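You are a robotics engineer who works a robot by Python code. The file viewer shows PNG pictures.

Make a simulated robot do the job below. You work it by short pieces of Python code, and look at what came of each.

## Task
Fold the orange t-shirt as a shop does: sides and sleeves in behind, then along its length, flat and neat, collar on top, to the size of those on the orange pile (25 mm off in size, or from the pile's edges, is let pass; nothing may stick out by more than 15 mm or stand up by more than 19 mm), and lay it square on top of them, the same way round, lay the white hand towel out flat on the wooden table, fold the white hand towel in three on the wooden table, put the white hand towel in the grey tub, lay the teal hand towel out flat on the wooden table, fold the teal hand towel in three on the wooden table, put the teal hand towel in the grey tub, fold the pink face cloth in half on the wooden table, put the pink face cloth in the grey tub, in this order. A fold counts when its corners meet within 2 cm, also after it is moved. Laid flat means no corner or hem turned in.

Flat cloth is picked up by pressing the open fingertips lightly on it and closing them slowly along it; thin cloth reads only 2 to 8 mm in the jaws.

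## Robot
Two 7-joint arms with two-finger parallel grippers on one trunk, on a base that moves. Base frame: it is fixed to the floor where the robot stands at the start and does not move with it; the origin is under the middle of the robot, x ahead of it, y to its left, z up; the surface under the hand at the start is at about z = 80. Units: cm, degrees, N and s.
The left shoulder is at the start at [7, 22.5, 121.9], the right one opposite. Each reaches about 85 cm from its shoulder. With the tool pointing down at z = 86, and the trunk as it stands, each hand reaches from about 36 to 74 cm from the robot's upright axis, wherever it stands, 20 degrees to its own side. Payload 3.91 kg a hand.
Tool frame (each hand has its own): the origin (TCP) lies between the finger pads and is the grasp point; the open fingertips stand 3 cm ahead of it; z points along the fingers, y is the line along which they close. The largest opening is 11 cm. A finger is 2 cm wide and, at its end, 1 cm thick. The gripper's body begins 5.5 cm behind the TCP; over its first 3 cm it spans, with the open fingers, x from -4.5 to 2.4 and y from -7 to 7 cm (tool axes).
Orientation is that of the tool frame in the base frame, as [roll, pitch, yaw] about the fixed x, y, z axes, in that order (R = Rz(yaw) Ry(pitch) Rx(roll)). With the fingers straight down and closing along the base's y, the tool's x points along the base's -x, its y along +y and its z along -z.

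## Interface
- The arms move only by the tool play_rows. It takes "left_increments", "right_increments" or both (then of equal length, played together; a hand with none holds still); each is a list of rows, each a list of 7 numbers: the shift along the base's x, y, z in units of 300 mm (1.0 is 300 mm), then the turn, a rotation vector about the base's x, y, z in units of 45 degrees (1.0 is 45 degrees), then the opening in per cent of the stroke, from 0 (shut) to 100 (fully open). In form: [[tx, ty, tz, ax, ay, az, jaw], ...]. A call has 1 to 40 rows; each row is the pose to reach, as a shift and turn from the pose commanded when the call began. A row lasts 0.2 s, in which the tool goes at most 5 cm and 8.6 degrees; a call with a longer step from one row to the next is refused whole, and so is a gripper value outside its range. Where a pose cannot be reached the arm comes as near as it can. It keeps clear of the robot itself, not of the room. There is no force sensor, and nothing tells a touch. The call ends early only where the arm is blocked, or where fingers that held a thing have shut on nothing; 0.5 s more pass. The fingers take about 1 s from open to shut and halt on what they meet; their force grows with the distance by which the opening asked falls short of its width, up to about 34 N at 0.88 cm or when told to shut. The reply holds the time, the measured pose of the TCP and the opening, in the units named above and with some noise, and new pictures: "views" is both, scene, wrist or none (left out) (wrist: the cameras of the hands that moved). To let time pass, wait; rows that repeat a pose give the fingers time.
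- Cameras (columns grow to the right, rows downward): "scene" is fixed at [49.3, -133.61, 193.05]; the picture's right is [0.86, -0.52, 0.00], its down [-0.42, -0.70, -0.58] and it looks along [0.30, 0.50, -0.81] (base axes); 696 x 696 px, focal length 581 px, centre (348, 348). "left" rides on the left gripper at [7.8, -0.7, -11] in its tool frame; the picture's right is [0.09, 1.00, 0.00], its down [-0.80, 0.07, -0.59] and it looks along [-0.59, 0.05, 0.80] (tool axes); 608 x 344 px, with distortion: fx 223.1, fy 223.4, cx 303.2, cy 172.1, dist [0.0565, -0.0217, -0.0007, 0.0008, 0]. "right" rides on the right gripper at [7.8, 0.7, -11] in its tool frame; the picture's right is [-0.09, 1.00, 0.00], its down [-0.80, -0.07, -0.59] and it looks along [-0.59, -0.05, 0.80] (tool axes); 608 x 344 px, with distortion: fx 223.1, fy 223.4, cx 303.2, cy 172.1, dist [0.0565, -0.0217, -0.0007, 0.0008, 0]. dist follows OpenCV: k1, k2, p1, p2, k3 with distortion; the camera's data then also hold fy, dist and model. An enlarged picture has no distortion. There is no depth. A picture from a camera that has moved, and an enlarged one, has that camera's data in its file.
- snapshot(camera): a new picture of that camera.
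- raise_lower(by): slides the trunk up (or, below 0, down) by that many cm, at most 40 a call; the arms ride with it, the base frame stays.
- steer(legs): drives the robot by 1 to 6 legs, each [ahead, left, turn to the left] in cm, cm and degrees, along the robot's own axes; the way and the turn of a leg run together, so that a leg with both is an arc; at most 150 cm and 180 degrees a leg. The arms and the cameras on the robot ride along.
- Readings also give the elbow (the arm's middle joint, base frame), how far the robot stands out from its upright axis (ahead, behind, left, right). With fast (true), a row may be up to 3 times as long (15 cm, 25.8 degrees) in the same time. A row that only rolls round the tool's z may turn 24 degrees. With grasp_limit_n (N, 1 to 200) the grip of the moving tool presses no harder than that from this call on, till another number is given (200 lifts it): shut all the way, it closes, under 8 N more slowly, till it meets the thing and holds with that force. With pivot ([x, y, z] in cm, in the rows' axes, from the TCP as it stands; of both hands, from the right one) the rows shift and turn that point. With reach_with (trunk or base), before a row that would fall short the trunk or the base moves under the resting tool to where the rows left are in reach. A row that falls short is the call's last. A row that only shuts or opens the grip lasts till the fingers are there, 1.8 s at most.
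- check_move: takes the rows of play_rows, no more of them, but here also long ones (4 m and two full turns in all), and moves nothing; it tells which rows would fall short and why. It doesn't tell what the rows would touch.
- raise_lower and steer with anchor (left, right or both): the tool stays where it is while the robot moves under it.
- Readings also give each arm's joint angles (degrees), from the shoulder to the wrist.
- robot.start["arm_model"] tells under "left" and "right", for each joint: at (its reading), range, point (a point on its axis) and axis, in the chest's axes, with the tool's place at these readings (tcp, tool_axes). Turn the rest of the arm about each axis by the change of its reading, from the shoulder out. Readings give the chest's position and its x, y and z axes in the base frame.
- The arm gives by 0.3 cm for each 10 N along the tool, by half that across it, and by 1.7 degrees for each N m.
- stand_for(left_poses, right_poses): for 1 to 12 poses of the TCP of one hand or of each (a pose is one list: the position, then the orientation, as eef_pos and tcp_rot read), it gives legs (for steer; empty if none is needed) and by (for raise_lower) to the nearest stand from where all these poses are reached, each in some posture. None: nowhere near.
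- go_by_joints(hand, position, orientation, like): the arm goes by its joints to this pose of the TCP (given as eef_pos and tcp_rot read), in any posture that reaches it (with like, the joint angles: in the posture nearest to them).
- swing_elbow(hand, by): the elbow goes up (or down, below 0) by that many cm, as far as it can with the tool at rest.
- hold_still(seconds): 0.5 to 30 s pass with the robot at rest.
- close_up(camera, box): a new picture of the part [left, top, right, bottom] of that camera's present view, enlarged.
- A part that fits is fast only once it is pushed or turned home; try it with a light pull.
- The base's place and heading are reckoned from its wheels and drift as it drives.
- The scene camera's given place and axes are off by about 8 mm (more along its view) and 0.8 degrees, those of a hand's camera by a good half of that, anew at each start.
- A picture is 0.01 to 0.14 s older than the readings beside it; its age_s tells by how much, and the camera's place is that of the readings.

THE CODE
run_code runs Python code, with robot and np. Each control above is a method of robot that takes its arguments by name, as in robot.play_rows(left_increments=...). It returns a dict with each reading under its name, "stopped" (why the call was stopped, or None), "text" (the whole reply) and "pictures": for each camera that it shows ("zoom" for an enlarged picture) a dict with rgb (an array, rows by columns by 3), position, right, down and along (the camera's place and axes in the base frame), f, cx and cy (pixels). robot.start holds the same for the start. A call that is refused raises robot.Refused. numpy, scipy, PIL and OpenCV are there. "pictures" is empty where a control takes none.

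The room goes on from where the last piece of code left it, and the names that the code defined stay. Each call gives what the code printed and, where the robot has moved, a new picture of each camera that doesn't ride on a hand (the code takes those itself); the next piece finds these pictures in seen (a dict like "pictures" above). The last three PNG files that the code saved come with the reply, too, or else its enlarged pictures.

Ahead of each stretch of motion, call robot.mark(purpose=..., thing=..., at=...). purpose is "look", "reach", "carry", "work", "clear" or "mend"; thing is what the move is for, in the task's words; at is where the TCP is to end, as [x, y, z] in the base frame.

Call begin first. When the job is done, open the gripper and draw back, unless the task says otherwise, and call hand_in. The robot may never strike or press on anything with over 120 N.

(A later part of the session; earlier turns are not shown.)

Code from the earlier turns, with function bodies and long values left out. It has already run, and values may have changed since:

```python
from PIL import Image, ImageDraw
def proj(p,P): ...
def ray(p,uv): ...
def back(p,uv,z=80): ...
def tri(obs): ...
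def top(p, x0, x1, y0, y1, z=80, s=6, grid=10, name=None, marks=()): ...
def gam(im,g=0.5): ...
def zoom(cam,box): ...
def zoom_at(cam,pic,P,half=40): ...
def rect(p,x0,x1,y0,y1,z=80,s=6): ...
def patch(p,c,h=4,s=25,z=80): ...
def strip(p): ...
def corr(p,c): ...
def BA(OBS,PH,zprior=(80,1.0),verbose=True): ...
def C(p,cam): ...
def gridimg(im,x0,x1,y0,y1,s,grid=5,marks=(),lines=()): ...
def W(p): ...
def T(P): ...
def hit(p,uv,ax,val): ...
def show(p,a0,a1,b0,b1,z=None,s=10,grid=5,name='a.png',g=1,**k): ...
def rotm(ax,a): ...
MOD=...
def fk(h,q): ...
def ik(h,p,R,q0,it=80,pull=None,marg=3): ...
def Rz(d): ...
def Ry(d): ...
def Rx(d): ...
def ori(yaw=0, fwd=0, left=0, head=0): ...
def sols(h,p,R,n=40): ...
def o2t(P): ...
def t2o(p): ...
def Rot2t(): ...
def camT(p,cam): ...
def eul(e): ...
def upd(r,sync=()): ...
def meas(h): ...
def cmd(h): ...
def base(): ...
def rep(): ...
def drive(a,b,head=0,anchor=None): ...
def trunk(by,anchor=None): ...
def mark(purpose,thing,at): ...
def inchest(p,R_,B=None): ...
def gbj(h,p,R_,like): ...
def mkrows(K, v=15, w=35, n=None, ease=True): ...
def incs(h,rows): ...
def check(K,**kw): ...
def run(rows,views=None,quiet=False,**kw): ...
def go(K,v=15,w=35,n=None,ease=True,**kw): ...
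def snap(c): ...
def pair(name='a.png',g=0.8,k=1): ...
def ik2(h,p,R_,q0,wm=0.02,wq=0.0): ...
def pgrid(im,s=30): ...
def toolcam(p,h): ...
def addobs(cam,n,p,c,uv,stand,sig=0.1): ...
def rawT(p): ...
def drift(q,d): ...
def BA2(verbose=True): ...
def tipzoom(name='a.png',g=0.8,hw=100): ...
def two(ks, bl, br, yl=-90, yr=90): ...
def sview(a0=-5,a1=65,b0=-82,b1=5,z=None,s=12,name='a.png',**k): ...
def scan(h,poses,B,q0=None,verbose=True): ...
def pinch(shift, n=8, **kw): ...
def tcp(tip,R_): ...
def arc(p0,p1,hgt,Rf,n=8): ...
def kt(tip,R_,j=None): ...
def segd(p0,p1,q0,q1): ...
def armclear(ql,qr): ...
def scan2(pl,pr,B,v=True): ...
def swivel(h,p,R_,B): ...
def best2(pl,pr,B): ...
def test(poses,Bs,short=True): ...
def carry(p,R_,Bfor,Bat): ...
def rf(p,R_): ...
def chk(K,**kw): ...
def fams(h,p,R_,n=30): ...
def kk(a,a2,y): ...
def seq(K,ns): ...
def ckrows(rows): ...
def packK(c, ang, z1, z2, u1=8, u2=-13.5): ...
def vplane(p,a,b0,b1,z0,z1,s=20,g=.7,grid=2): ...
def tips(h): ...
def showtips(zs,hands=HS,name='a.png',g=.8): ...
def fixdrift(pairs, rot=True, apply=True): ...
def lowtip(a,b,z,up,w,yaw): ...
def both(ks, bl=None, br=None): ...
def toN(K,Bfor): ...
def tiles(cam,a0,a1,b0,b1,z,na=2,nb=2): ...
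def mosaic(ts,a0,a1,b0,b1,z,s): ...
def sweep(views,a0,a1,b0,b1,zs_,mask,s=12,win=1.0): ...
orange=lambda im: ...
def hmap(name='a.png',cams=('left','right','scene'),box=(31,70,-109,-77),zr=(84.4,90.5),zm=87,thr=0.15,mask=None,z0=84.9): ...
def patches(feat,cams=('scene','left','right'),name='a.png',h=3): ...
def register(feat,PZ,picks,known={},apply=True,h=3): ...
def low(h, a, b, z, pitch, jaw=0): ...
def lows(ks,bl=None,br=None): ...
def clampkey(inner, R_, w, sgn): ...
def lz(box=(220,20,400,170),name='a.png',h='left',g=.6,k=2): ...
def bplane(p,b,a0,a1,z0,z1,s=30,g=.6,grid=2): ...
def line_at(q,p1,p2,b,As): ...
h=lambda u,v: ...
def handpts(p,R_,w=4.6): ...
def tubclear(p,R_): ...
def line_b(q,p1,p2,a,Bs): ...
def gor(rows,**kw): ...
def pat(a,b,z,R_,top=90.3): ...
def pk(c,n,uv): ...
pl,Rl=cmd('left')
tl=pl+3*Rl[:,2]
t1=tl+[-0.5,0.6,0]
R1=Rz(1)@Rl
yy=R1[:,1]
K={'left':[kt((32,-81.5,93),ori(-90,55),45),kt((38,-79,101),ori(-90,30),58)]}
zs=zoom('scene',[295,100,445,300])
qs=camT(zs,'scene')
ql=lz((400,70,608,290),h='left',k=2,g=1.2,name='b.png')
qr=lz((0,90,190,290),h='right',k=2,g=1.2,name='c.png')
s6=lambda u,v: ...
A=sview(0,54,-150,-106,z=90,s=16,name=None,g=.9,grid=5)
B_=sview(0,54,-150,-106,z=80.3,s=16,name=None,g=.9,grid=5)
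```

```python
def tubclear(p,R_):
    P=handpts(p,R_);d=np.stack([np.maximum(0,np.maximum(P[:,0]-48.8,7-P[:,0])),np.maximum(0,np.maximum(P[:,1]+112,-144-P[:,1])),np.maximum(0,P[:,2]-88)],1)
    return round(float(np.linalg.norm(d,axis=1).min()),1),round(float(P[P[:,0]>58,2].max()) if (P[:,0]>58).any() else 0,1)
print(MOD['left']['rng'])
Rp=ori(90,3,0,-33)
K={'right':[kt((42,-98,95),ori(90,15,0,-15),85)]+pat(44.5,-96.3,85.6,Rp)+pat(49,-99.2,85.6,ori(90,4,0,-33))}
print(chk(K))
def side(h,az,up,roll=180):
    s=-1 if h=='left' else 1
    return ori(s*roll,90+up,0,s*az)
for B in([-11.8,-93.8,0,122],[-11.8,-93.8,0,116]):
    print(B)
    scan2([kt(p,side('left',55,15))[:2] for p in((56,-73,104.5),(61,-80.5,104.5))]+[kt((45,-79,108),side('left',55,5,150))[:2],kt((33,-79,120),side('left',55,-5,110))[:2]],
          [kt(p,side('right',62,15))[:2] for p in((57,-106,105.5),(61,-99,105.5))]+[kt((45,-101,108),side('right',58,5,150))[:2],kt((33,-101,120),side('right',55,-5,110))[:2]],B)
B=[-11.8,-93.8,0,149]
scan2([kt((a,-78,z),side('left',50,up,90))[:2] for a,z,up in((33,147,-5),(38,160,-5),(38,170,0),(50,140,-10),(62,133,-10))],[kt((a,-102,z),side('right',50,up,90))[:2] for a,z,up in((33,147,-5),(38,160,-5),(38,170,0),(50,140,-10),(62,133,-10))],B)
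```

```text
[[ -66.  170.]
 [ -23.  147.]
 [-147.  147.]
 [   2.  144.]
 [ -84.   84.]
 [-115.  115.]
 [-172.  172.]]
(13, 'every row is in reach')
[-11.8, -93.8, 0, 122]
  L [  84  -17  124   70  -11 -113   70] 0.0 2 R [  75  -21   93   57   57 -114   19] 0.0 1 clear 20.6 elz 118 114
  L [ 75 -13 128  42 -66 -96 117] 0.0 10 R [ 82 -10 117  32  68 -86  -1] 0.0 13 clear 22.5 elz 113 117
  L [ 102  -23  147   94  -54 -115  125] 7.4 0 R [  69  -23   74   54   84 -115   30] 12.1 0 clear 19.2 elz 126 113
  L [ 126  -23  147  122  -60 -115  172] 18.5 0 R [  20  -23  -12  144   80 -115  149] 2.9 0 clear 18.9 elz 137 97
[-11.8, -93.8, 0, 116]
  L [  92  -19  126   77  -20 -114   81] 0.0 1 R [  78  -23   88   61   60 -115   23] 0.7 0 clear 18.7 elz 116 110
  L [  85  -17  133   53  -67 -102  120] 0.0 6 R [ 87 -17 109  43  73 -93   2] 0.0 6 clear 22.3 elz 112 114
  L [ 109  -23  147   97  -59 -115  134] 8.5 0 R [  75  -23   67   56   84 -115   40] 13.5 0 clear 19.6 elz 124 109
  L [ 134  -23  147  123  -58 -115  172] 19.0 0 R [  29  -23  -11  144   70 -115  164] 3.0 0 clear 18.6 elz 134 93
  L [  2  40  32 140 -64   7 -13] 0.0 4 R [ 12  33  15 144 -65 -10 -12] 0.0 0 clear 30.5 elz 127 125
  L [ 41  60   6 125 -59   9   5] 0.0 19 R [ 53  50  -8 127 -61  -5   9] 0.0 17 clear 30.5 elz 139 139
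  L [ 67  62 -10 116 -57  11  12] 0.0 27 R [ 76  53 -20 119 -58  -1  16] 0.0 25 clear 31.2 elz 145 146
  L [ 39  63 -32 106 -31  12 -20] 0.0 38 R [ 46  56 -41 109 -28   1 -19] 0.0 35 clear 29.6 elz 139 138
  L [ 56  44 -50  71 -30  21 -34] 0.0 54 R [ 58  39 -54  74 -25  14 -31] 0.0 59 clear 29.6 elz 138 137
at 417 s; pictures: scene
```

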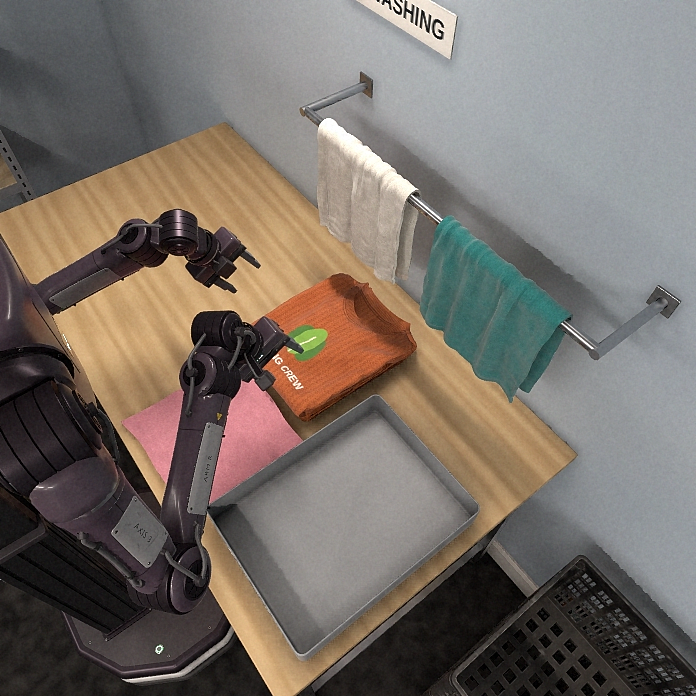

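```python
def scan3(pl,pr,B,q0l,q0r=None):
    a=scan('left',pl,B,q0l,False);b=scan('right',pr,B,q0l if q0r is None else q0r,False)
    for i in range(len(a)):
        print('  L',a[i][0].round().astype(int),round(a[i][1],1),round(a[i][2]),'R',b[i][0].round().astype(int),round(b[i][1],1),round(b[i][2]),'clear',round(armclear(a[i][0],b[i][0]),1),'el',a[i][3].round(),b[i][3].round())
for B in([-11.8,-93.8,0,130],[-11.8,-93.8,0,124]):
    print(B)
    scan3([kt(p,side('left',55,15))[:2] for p in((56,-73,104.5),(61,-80.5,104.5))]+[kt((45,-79,108),side('left',55,5,150))[:2],kt((36,-79,120),side('left',45,-5,110))[:2]],
          [kt(p,side('right',62,15))[:2] for p in((57,-106,105.5),(61,-99,105.5))]+[kt((45,-101,108),side('right',58,5,150))[:2],kt((36,-101,120),side('right',45,-5,110))[:2]],B,[40,28,-40,50,0,50,-140])
B=[-11.8,-93.8,0,149]
ps=((36,147,-5),(40,160,-5),(42,170,0),(52,140,-10),(64,133,-10))
scan3([kt((a,-78,z),side('left',45,up,90))[:2] for a,z,up in ps],[kt((a,-102,z),side('right',45,up,90))[:2] for a,z,up in ps],B,[30,40,-20,110,0,20,-80])
```

```text
[-11.8, -93.8, 0, 130]
  L [  36   39  -44   57   -8   58 -131] 0.0 41 R [  43   32  -51   53  -10   58 -132] 0.0 40 clear 37.1 el [ 10. -53. 111.] [  14. -131.  112.]
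  L [  46   27  -51   43   -6   56 -132] 0.0 40 R [  51   19  -57   37   -7   58 -132] 0.0 35 clear 22.5 el [ 15. -59. 112.] [  18. -124.  113.]
  L [ 15  59 -37 100  -3  32 -96] 0.0 44 R [ 23  52 -45 101  -4  26 -99] 0.0 43 clear 26.7 el [  1. -46. 114.] [   4. -139.  113.]
  L [-22  57  19 138 -27   2 -45] 0.0 6 R [ -3  22   8 139 -54 -18 -57] 0.0 5 clear 24.9 el [ -9. -46. 114.] [  -4. -128.  102.]
[-11.8, -93.8, 0, 124]
  L [  35   45  -40   67   -9   51 -127] 0.0 45 R [  43   37  -47   64  -12   51 -128] 0.0 44 clear 37.1 el [  9. -51. 107.] [  13. -133.  107.]
  L [  45   33  -48   56   -8   48 -129] 0.0 43 R [  51   26  -54   51  -10   49 -129] 0.0 43 clear 22.5 el [ 14. -56. 107.] [  17. -128.  108.]
  L [ 17  64 -34 107  -3  27 -89] 0.0 37 R [ 26  56 -42 107  -6  21 -93] 0.0 37 clear 26.7 el [  1. -45. 111.] [   4. -140.  109.]
  L [ 29 105 -39 140  11   3 -19] 0.0 4 R [ 11  30   8 141 -59 -20 -40] 0.0 3 clear 24.9 el [ -7. -42. 130.] [   2. -131.   99.]
  L [ 32 108 -39 140  11   6   5] 0.0 4 R [ 12  50   4 142 -44 -14  -9] 0.0 2 clear 29.2 el [ -8. -42. 157.] [   1. -139.  131.]
  L [ 15 119  -1 127   7  11  31] 0.0 17 R [ 57  51 -13 127 -59 -11  10] 0.0 17 clear 29.2 el [ -7. -45. 164.] [  12. -139.  140.]
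  L [  7 122  15 116   6  15  39] 0.0 25 R [ 78  50 -25 114 -57  -8  13] 0.0 27 clear 29.8 el [ -5. -46. 165.] [  15. -138.  147.]
  L [-46 126  21 106  27   6  15] 0.0 20 R [ 48  54 -44 108 -26  -5 -18] 0.0 36 clear 28.4 el [  9. -47. 160.] [  10. -140.  138.]
  L [-66 147  21  75  38   5  31] 2.1 0 R [ 58  37 -55  73 -22   9 -30] 0.0 60 clear 28.1 el [ 19. -55. 158.] [  17. -133.  137.]
at 417 s; pictures: none, as the robot has not moved
```

```python
mark('work','orange t-shirt',(49,-99.2,88.6))
trunk(-6)
Rp=ori(90,4,0,-33)
K={'right':[kt((41,-98,94),ori(90,14,0,-20),85)]+pat(44.3,-96.3,85.5,Rp)+pat(48.5,-99,85.5,Rp)}
rows=seq(K,[5,3,3,2,2,3,2]);gor(rows)
```

```text
t 418.4 stopped None base [-11.8 -93.8  -0.1 130.4]
  left [ 36.41 -78.96  97.63] err [0. 0. 0.] 0.0 z [ 0.5  -0.   -0.87] x [ 0.  1. -0.] w 6.29 q [ -2  11 -15 121 -14 -87 -58] el [ -4. -66. 101.]
  right [  31.29 -102.68   97.68] err [0. 0. 0.] 0.0 z [ 0.5   0.   -0.86] x [-0. -1. -0.] w 6.66 q [  2  24 -36 127  -1 -90 -46] el [  -2. -127.  102.]
20 every row is in reach
t 422.8 stopped None base [-11.8 -93.8  -0.1 130.4]
  left [ 36.46 -78.86  97.56] err [ 0.05  0.1  -0.07] 0.0 z [ 0.5  -0.   -0.87] x [ 0.  1. -0.] w 6.29 q [ -2  11 -15 121 -14 -87 -58] el [ -4. -66. 101.]
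  right [ 48.38 -98.84  92.43] err [ 0.06  0.05 -0.06] 0.4 z [ 0.06 -0.03 -1.  ] x [-0.54 -0.84 -0.01] w 9.32 q [ 34  -9 -19  65   5 -98 -41] el [  13. -111.  107.]
at 423 s; pictures: scene
```

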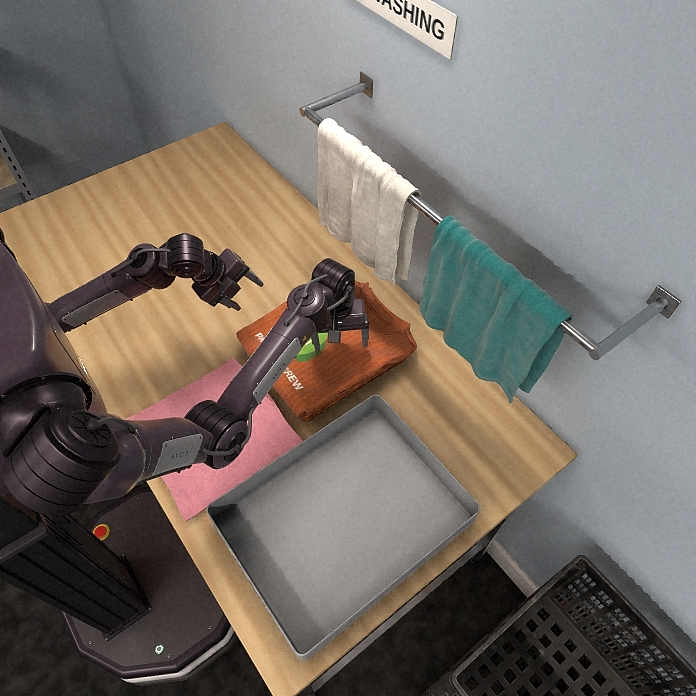

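```python
RGL=side('left',55,15);RGR=side('right',62,17)
gL=np.array([60.4,-80.2,104.9]);gR=np.array([61.3,-99.0,105.8])
mark('reach','white hand towel',tcp(gL-RGL[:,2]*7,RGL))
K={'left':[kt((41,-78,97),ori(-105,48,0,-12),52),kt((47,-75,100.5),ori(-140,78,0,-35),44),kt(gL-RGL[:,2]*7,RGL,40)],
   'right':[kt((47,-101,96),ori(95,28,0,-8),65),kt((50,-104.5,101.5),ori(135,72,0,32),48),kt(gR-RGR[:,2]*7.5,RGR,42)]}
rows=mkrows(K,v=16,w=38)
print([tubclear(*r[:2]) for r in rows['right']]);print([round(handpts(*r[:2])[:,2].min()) for r in rows['right']],[round(handpts(*r[:2])[:,2].min()) for r in rows['left']])
gor(rows)
pair('a.png',k=1.8,g=1.0)
sview(26,72,-112,-74,z=87,s=18,name='b.png',g=0.8)
```

```text
[(13.9, 0), (15.1, 0), (16.4, 0), (16.8, 0), (16.3, 0), (15.6, 0), (14.8, 0), (14.1, 0), (13.5, 0), (12.9, 0), (12.6, 0), (12.4, 0), (11.5, 0), (10.4, 0), (9.6, 0), (8.9, 0), (8.5, 0), (8.1, 0), (7.8, 0), (7.5, 0), (7.4, 0), (7.2, 0), (7.3, 0), (5.9, 0), (4.7, 102.9), (4.0, 103.3), (3.7, 103.4)]
[98, 98, 99, 100, 100, 100, 100, 99, 99, 99, 98, 98, 98, 97, 97, 97, 96, 96, 96, 96, 95, 95, 95, 94, 93, 92, 92] [99, 98, 98, 98, 97, 97, 96, 96, 96, 95, 95, 95, 95, 95, 95, 94, 94, 94, 94, 94, 95, 95, 95, 94, 93, 92, 92]
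27 every row is in reach
t 428.7 stopped None base [-11.8 -93.8  -0.1 130.3]
  left [ 54.92 -72.22 102.2 ] err [ 0.06  0.07 -0.11] 0.3 z [ 0.55 -0.79  0.26] x [-0.15  0.22  0.97] w 4.49 q [  35   35  -38   53  -21   58 -144] el [ 11. -55. 110.]
  right [  56.62 -107.83  102.64] err [ 0.04  0.03 -0.09] 0.4 z [0.45 0.84 0.29] x [-0.14 -0.26  0.96] w 4.62 q [  44   29  -55   46   -2   62 -128] el [  15. -129.  112.]
at 429 s; pictures: scene, a.png, b.png
```

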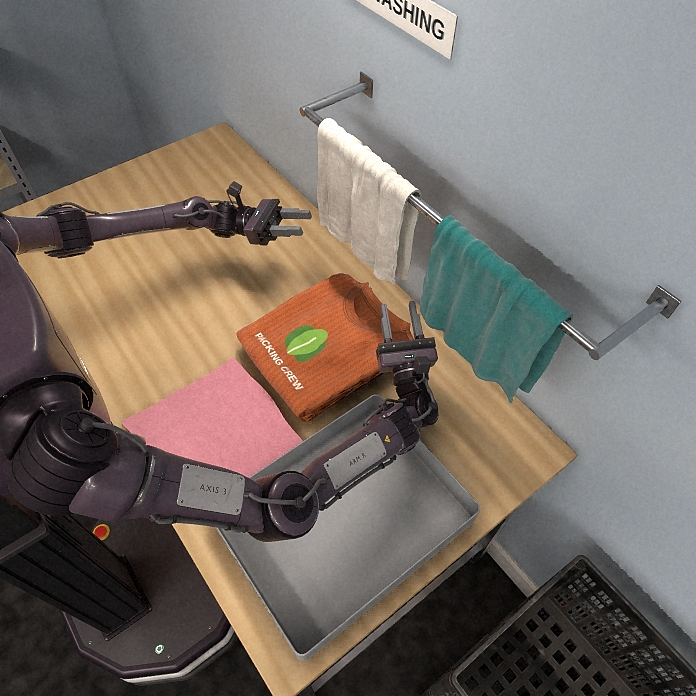

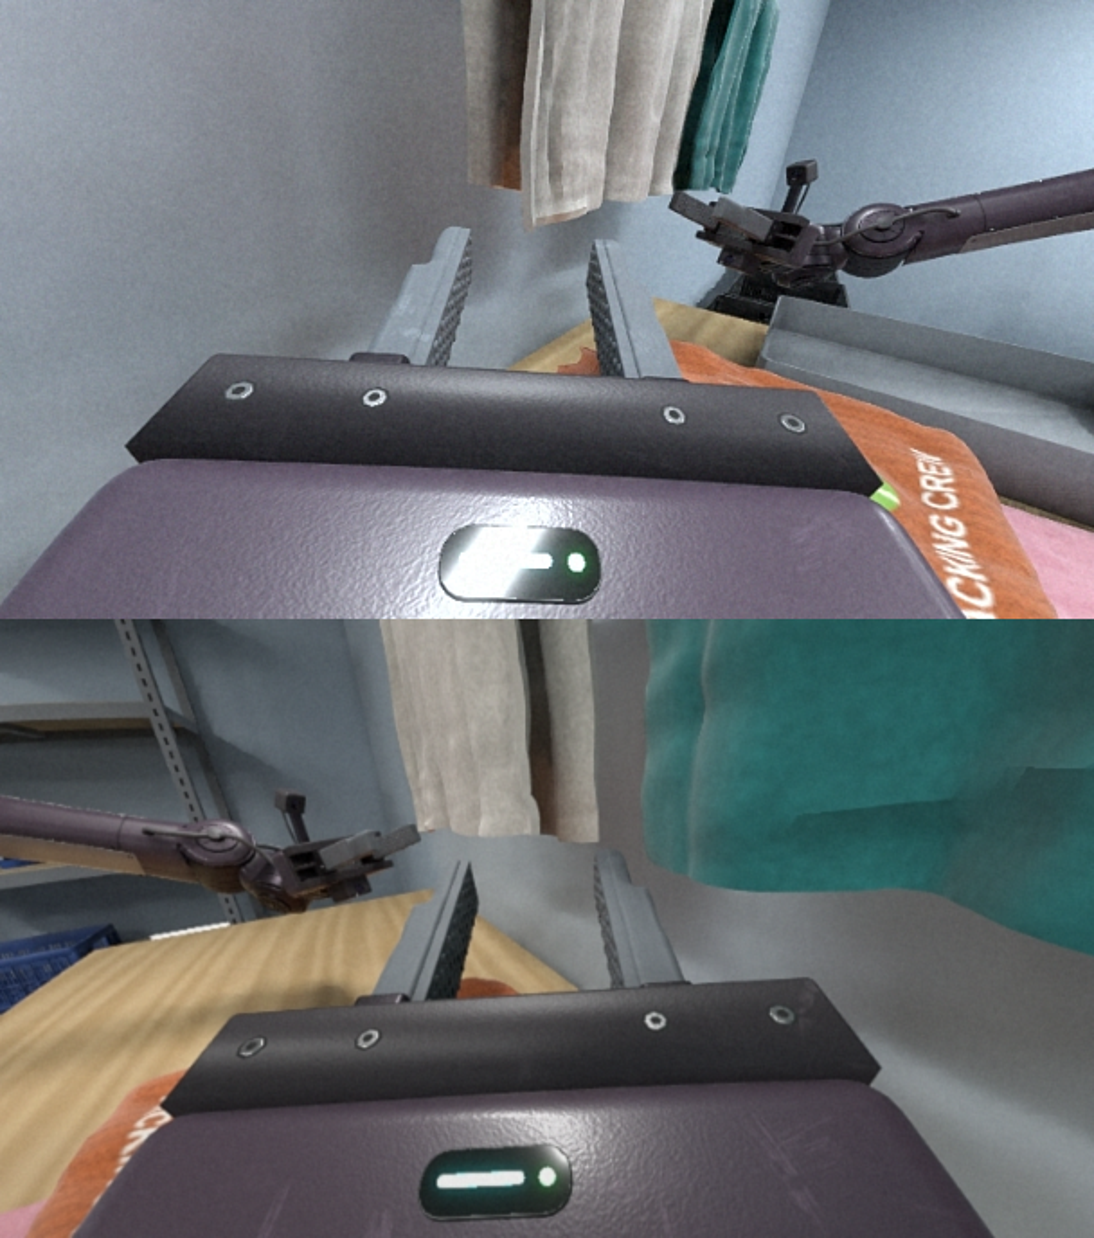

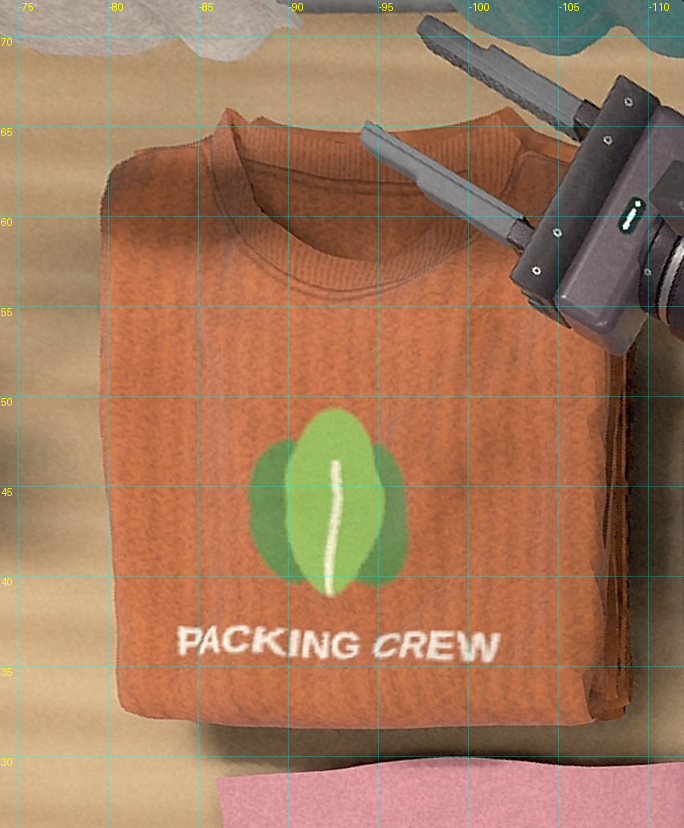

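```python
ql2=lz((230,50,400,146),h='left',k=2,g=1.0,name='a.png');qr2=lz((210,50,380,146),h='right',k=2,g=1.0,name='b.png')
for q,P in((ql2,(58.87,-77.68,103)),(qr2,(60.17,-101.48,104.07)),(qr2,(63.64,-101.78,103.39))): print(proj(q,P)*2)
```

```text
[458.92948874 579.02528696]
[622.62118842 529.31552136]
[875.11223937 547.38699643]
at 429 s; pictures: a.png, b.png
```

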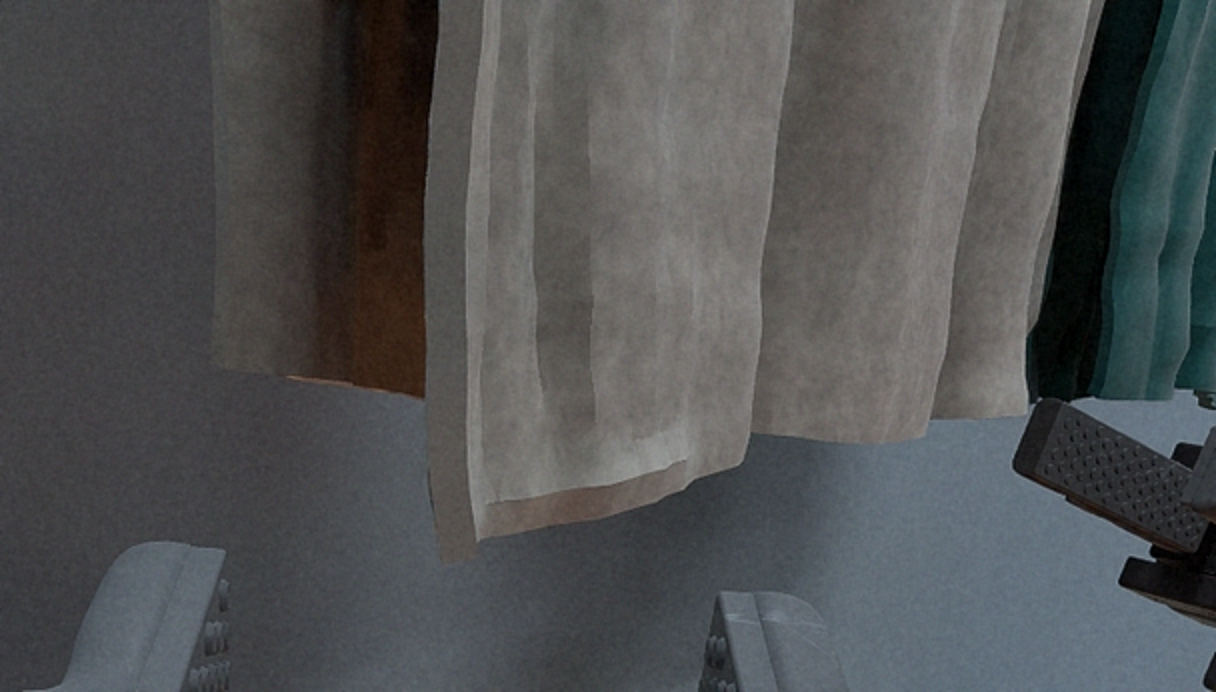

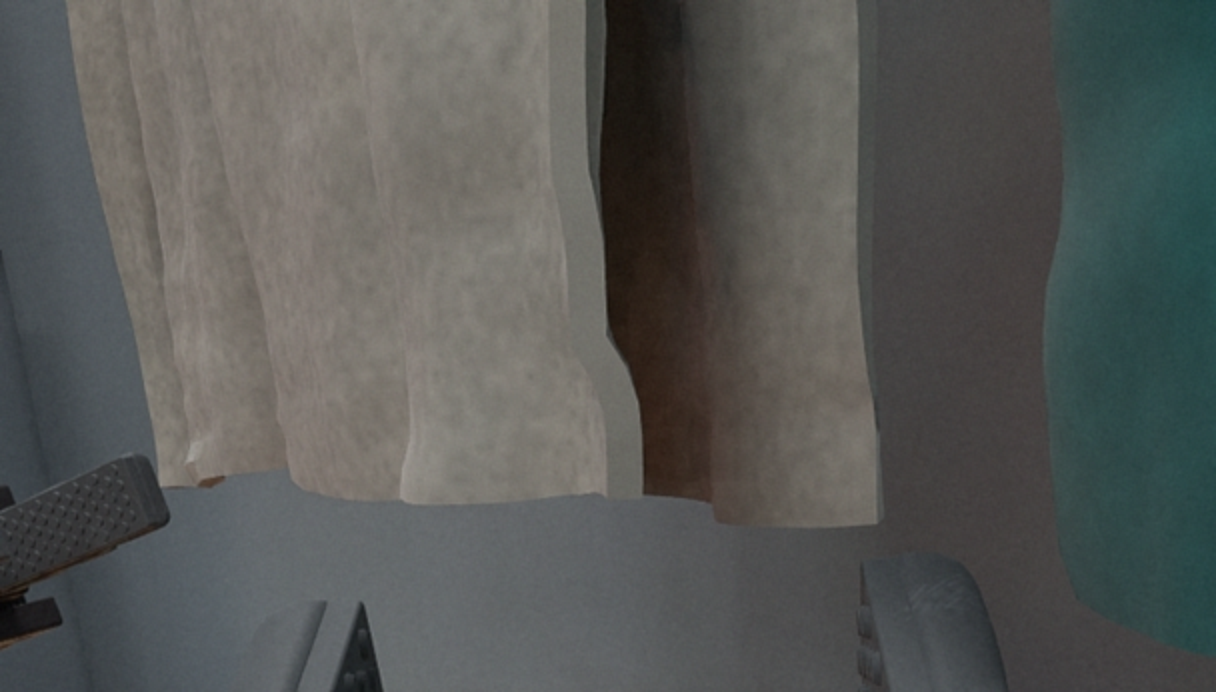

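```python
gL=np.array([60.3,-80.25,105.15]);gR=np.array([60.45,-98.55,106.2])
mark('reach','white hand towel',tcp(gL,RGL))
K={'left':[kt(gL-RGL[:,2]*3.8,RGL,32),kt(gL,RGL,32)],'right':[kt(gR-RGR[:,2]*3.8,RGR,37),kt(gR,RGR,37)]}
gor(mkrows(K,v=8))
ql2=lz((210,70,400,178),h='left',k=2,g=1.0,name='a.png');qr2=lz((210,70,400,178),h='right',k=2,g=1.0,name='b.png')
```

```text
7 every row is in reach
t 431.8 stopped None base [-11.8 -93.8  -0.1 130.3]
  left [ 58.71 -77.83 104.28] err [ 0.07  0.05 -0.09] 0.4 z [ 0.55 -0.79  0.26] x [-0.15  0.22  0.97] w 3.5 q [  42   28  -41   49  -20   53 -143] el [ 14. -58. 111.]
  right [  59.14 -101.01  105.29] err [ 0.04  0.07 -0.03] 0.4 z [0.45 0.84 0.29] x [-0.13 -0.26  0.96] w 4.05 q [  48   22  -57   45   -2   56 -128] el [  17. -126.  112.]
at 432 s; pictures: scene, a.png, b.png
```

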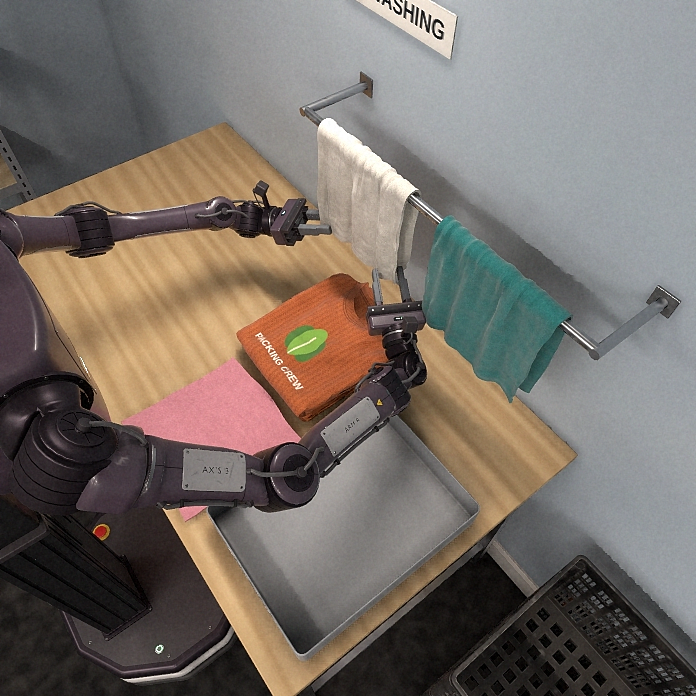

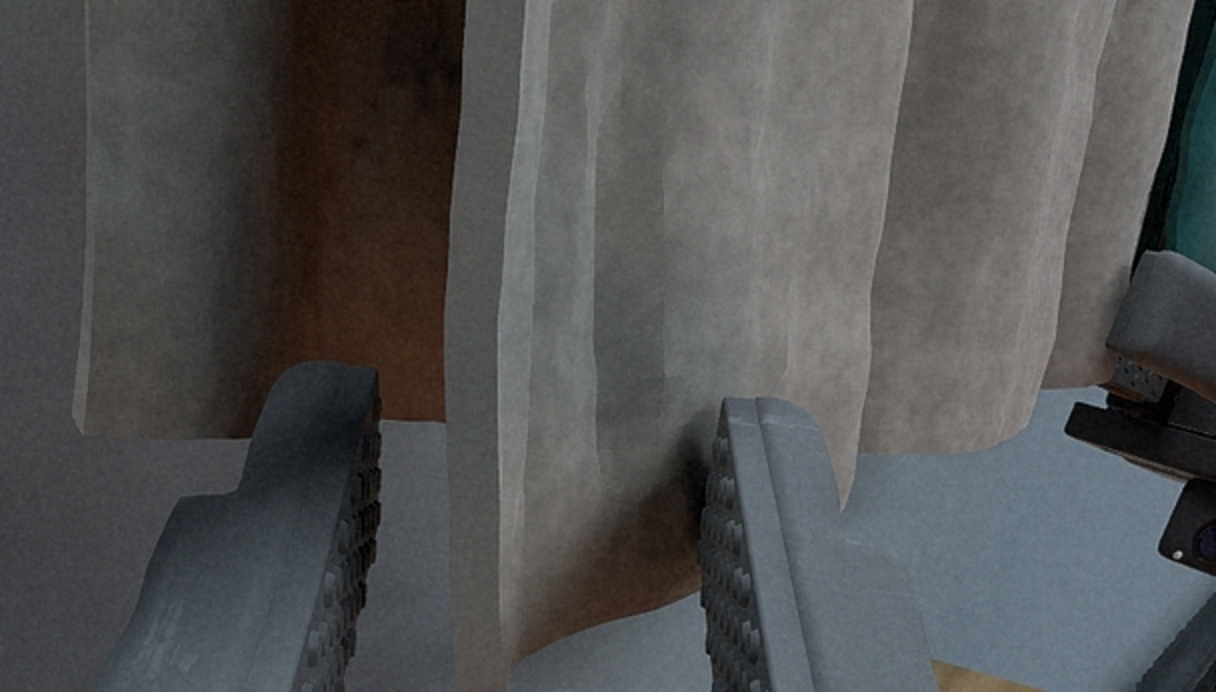

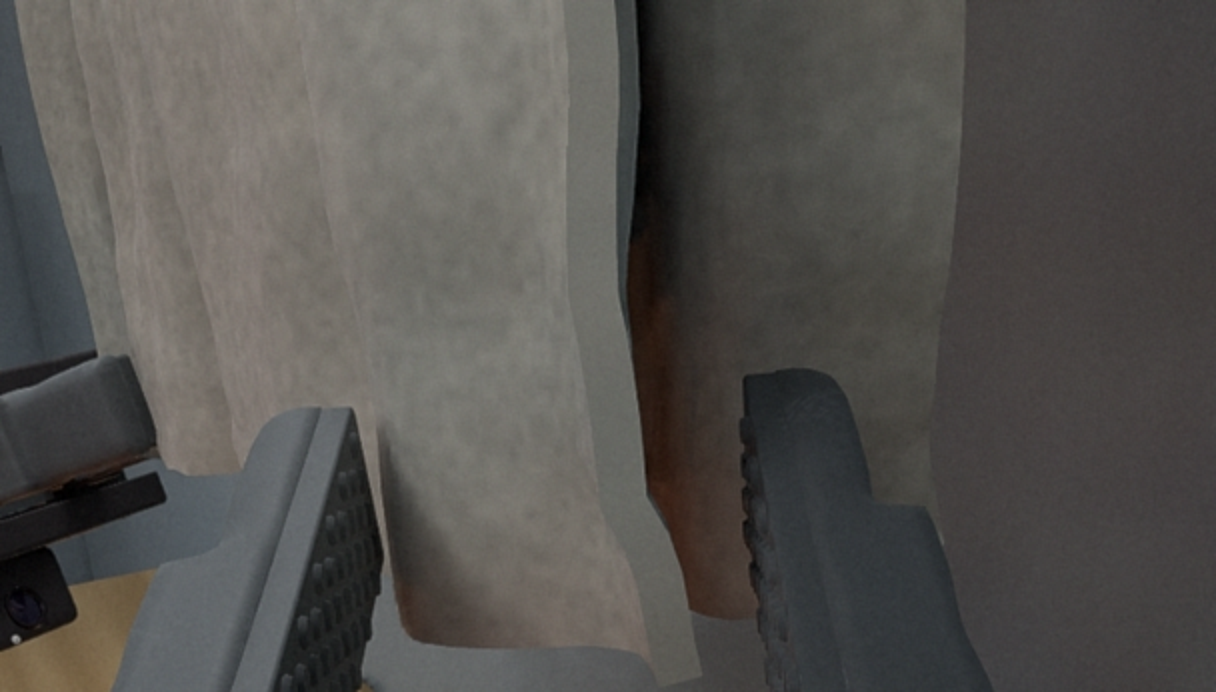

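```python
farL=np.array([0.82,0.57,0]);farR=np.array([0.88,-0.47,0])
pinch({'left':farL*0.3,'right':farR*0.5},n=4)
pair('a.png',k=1.8,g=1.0)
K={'left':[kt((52,-79.6,106),side('left',55,10,165)),kt((45,-79,113),side('left',52,0,135)),kt((43,-78.5,125),side('left',48,-5,100)),kt((43,-78.3,140),side('left',46,-5,90)),kt((43,-78.3,153),side('left',45,-3,90))],
   'right':[kt((52,-99.5,106.5),side('right',59,11,165)),kt((45,-100.3,113),side('right',54,0,135)),kt((43,-100.8,125),side('right',48,-5,100)),kt((43,-101,140),side('right',46,-5,90)),kt((43,-101,153),side('right',45,-3,90))]}
rows=mkrows(K,v=16,w=36);ckrows(rows)
```

```text
t 434.2 stopped None base [-11.8 -93.8  -0.1 130.3]
  left [ 59.   -77.69 104.29] err [ 0.12  0.01 -0.08] 0.3 z [ 0.55 -0.79  0.26] x [-0.15  0.21  0.97] w 0.31 q [  42   28  -42   48  -20   54 -143] el [ 15. -58. 111.]
  right [  59.63 -101.26  105.28] err [ 0.09  0.06 -0.04] 0.2 z [0.45 0.84 0.29] x [-0.14 -0.26  0.96] w 0.37 q [  50   21  -58   42   -2   57 -128] el [  18. -125.  113.]
23 every row is in reach
at 435 s; pictures: scene, a.png
```

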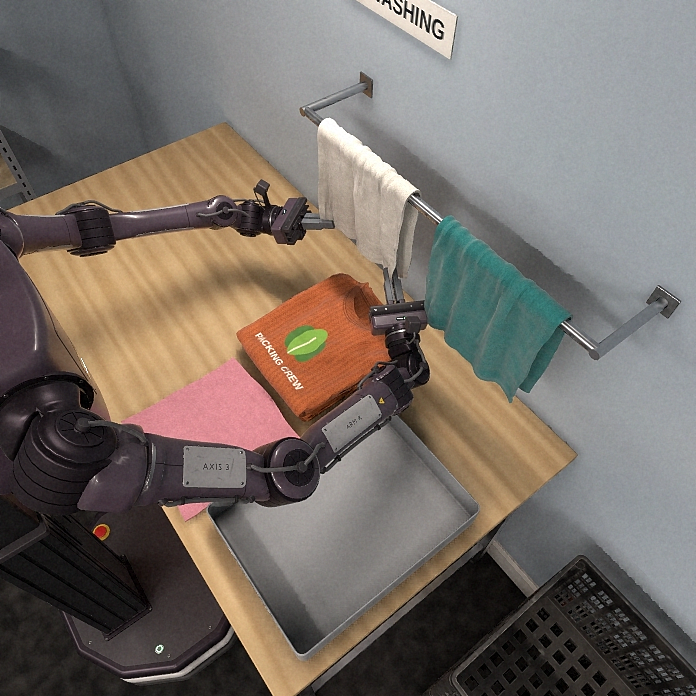

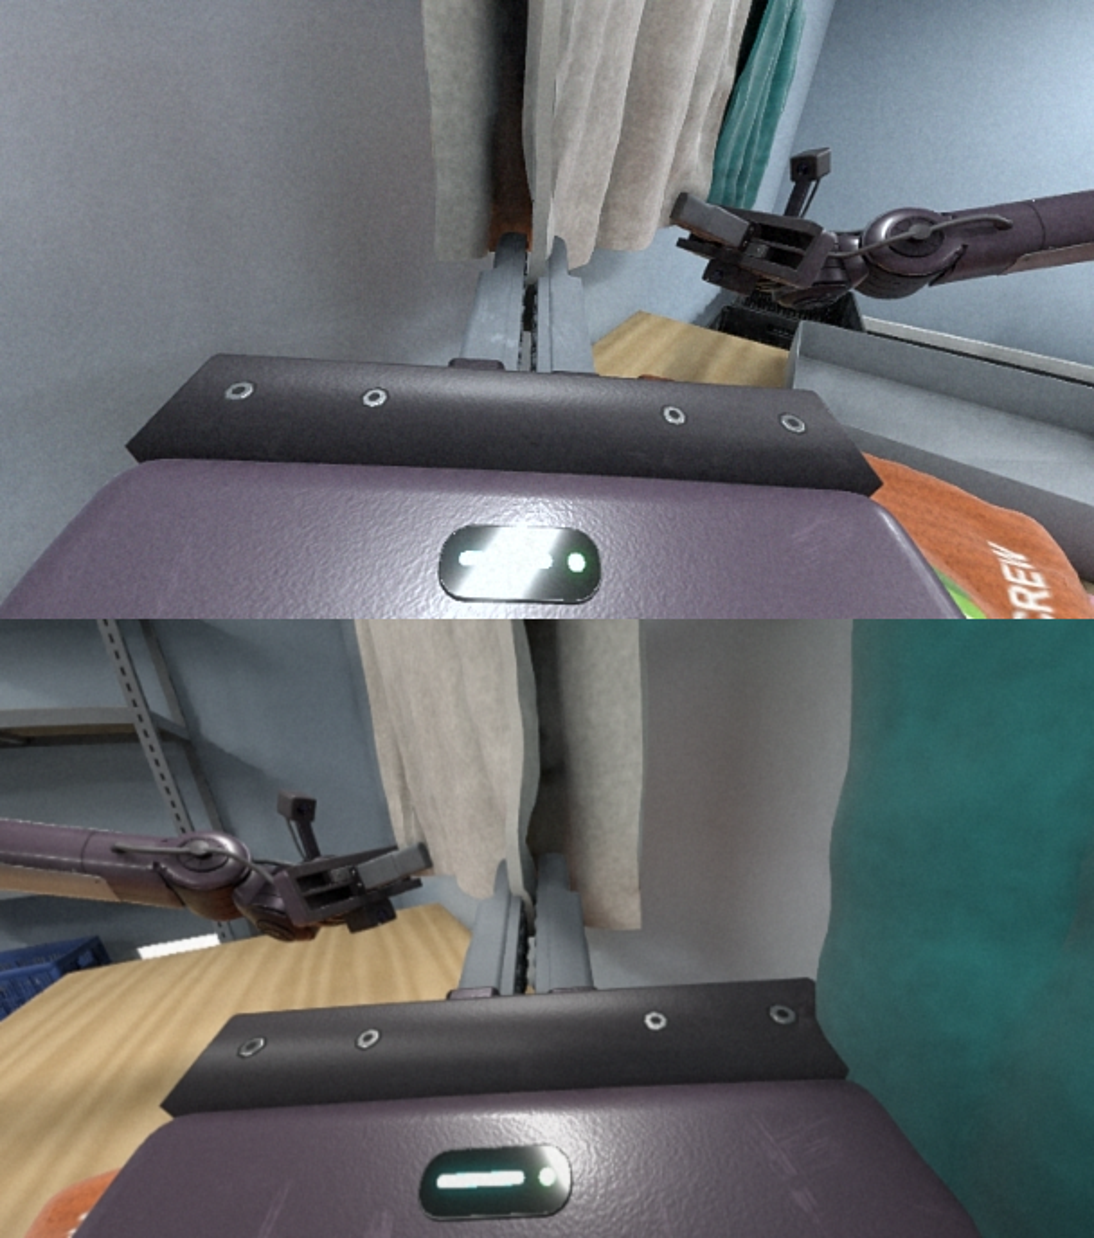

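```python
K={'left':[kt((52,-79.8,106),side('left',55,10,165)),kt((45,-79.3,113),side('left',52,0,135)),kt((43,-78.9,125),side('left',48,-5,100)),kt((43,-78.7,140),side('left',46,-5,90)),kt((43,-78.7,154),side('left',45,-3,90))],
   'right':[kt((52,-99.3,106.5),side('right',59,11,165)),kt((45,-100,113),side('right',54,0,135)),kt((43,-100.4,125),side('right',48,-5,100)),kt((43,-100.6,140),side('right',46,-5,90)),kt((43,-100.6,154),side('right',45,-3,90))]}
mark('carry','white hand towel',(41,-76.5,173))
gor(mkrows(K,v=16,w=36))
pair('a.png',k=1.8,g=1.0)
```

```text
24 every row is in reach
t 440.5 stopped None base [-11.8 -93.8  -0.1 129.8]
  left [ 40.84 -76.73 154.15] err [-0.04 -0.14 -0.01] 0.4 z [ 0.7  -0.71 -0.05] x [ 0.71  0.71 -0.01] w 0.31 q [ 83  48 -16 104 -71  -1   8] el [ 16. -49. 129.]
  right [  40.87 -102.5   154.18] err [-0.01  0.21  0.02] 0.5 z [ 0.7   0.71 -0.06] x [ 0.71 -0.7  -0.  ] w 0.34 q [ 88  40 -25 106 -69 -11  14] el [  19. -135.  131.]
at 441 s; pictures: scene, a.png
```

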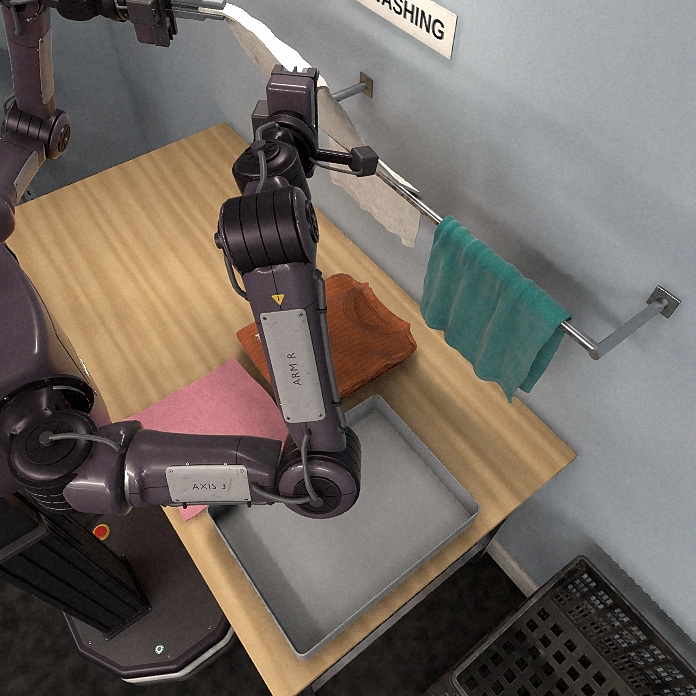

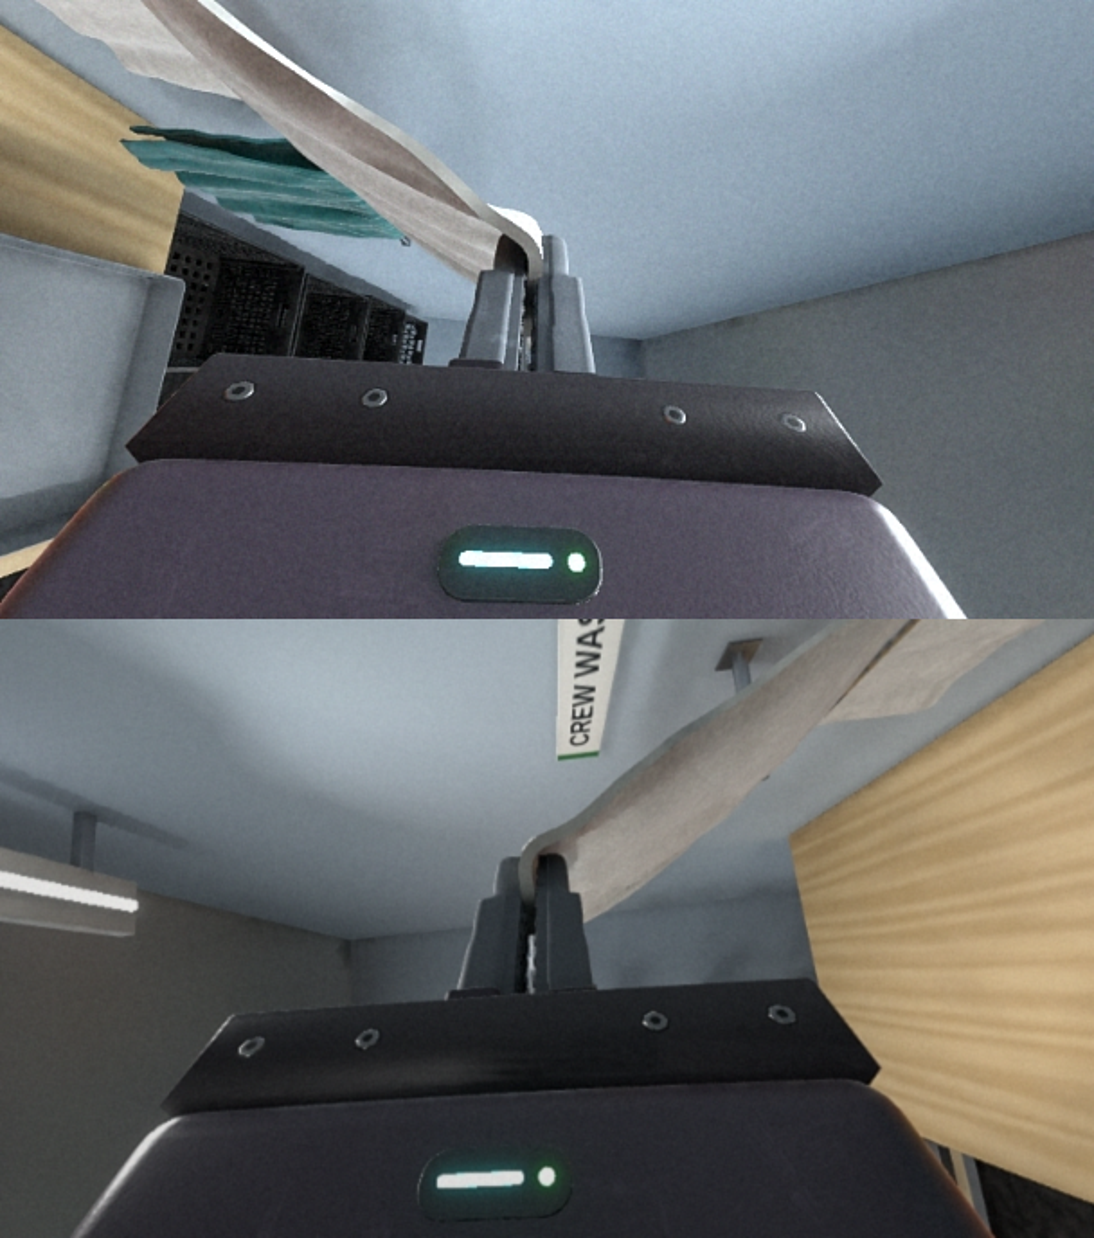

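```python
go({'left':[kt((43,-79.1,157),side('left',45,-3,90))],'right':[kt((43,-100.2,157),side('right',45,-3,90))]},n=2,quiet=True)
trunk(19)
pair('a.png',k=1.5,g=1.0)
```

```text
t 444.8 stopped None base [-11.8 -93.8  -0.1 144.4]
  left [ 40.99 -76.96 171.67] err [0. 0. 0.] 0.0 z [ 0.71 -0.71 -0.05] x [ 0.71  0.71 -0.  ] w 0.31 q [ 92  48 -23  99 -71   0   9] el [ 16. -49. 147.]
  right [  41.   -102.21  171.77] err [0. 0. 0.] 0.0 z [ 0.7   0.71 -0.06] x [ 0.71 -0.71  0.  ] w 0.34 q [ 94  38 -26 100 -71 -10  13] el [  19. -134.  148.]
at 445 s; pictures: scene, a.png
```

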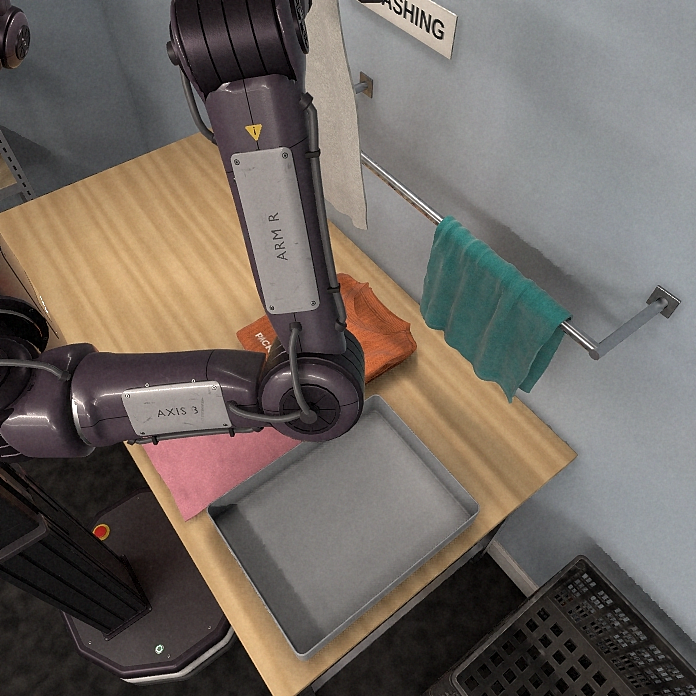

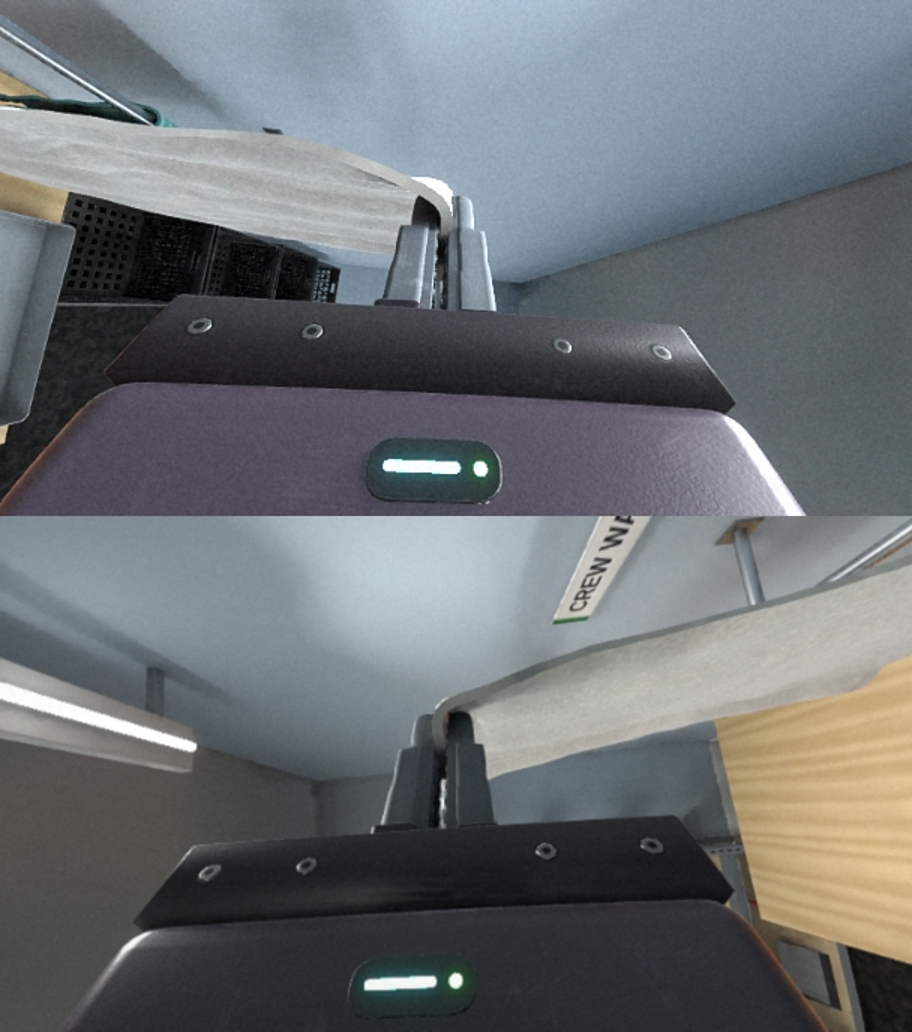

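```python
mark('carry','white hand towel',(41,-29,172))
drive(-12,-46,0)
r=robot.snapshot(camera='scene');qs=camT(r['pictures']['scene'],'scene')
zs=zoom('scene',[130,0,400,270]);qs=camT(zs,'scene');Image.fromarray(gam(zs['rgb'],1)).save('a.png')
```

```text
t 448.9 stopped None base [-12.7 -46.5   0.6 144.4]
  left [ 39.93 -28.91 171.78] err [0. 0. 0.] 0.0 z [ 0.71 -0.7  -0.05] x [ 0.7   0.71 -0.  ] w 0.31 q [ 92  48 -23  99 -71   1   9] el [ 14.  -2. 147.]
  right [ 40.16 -54.17 171.84] err [0. 0. 0.] 0.0 z [ 0.7   0.71 -0.06] x [ 0.71 -0.7  -0.  ] w 0.34 q [ 94  38 -26 100 -71 -10  14] el [ 19. -86. 148.]
at 449 s; pictures: scene, a.png
```

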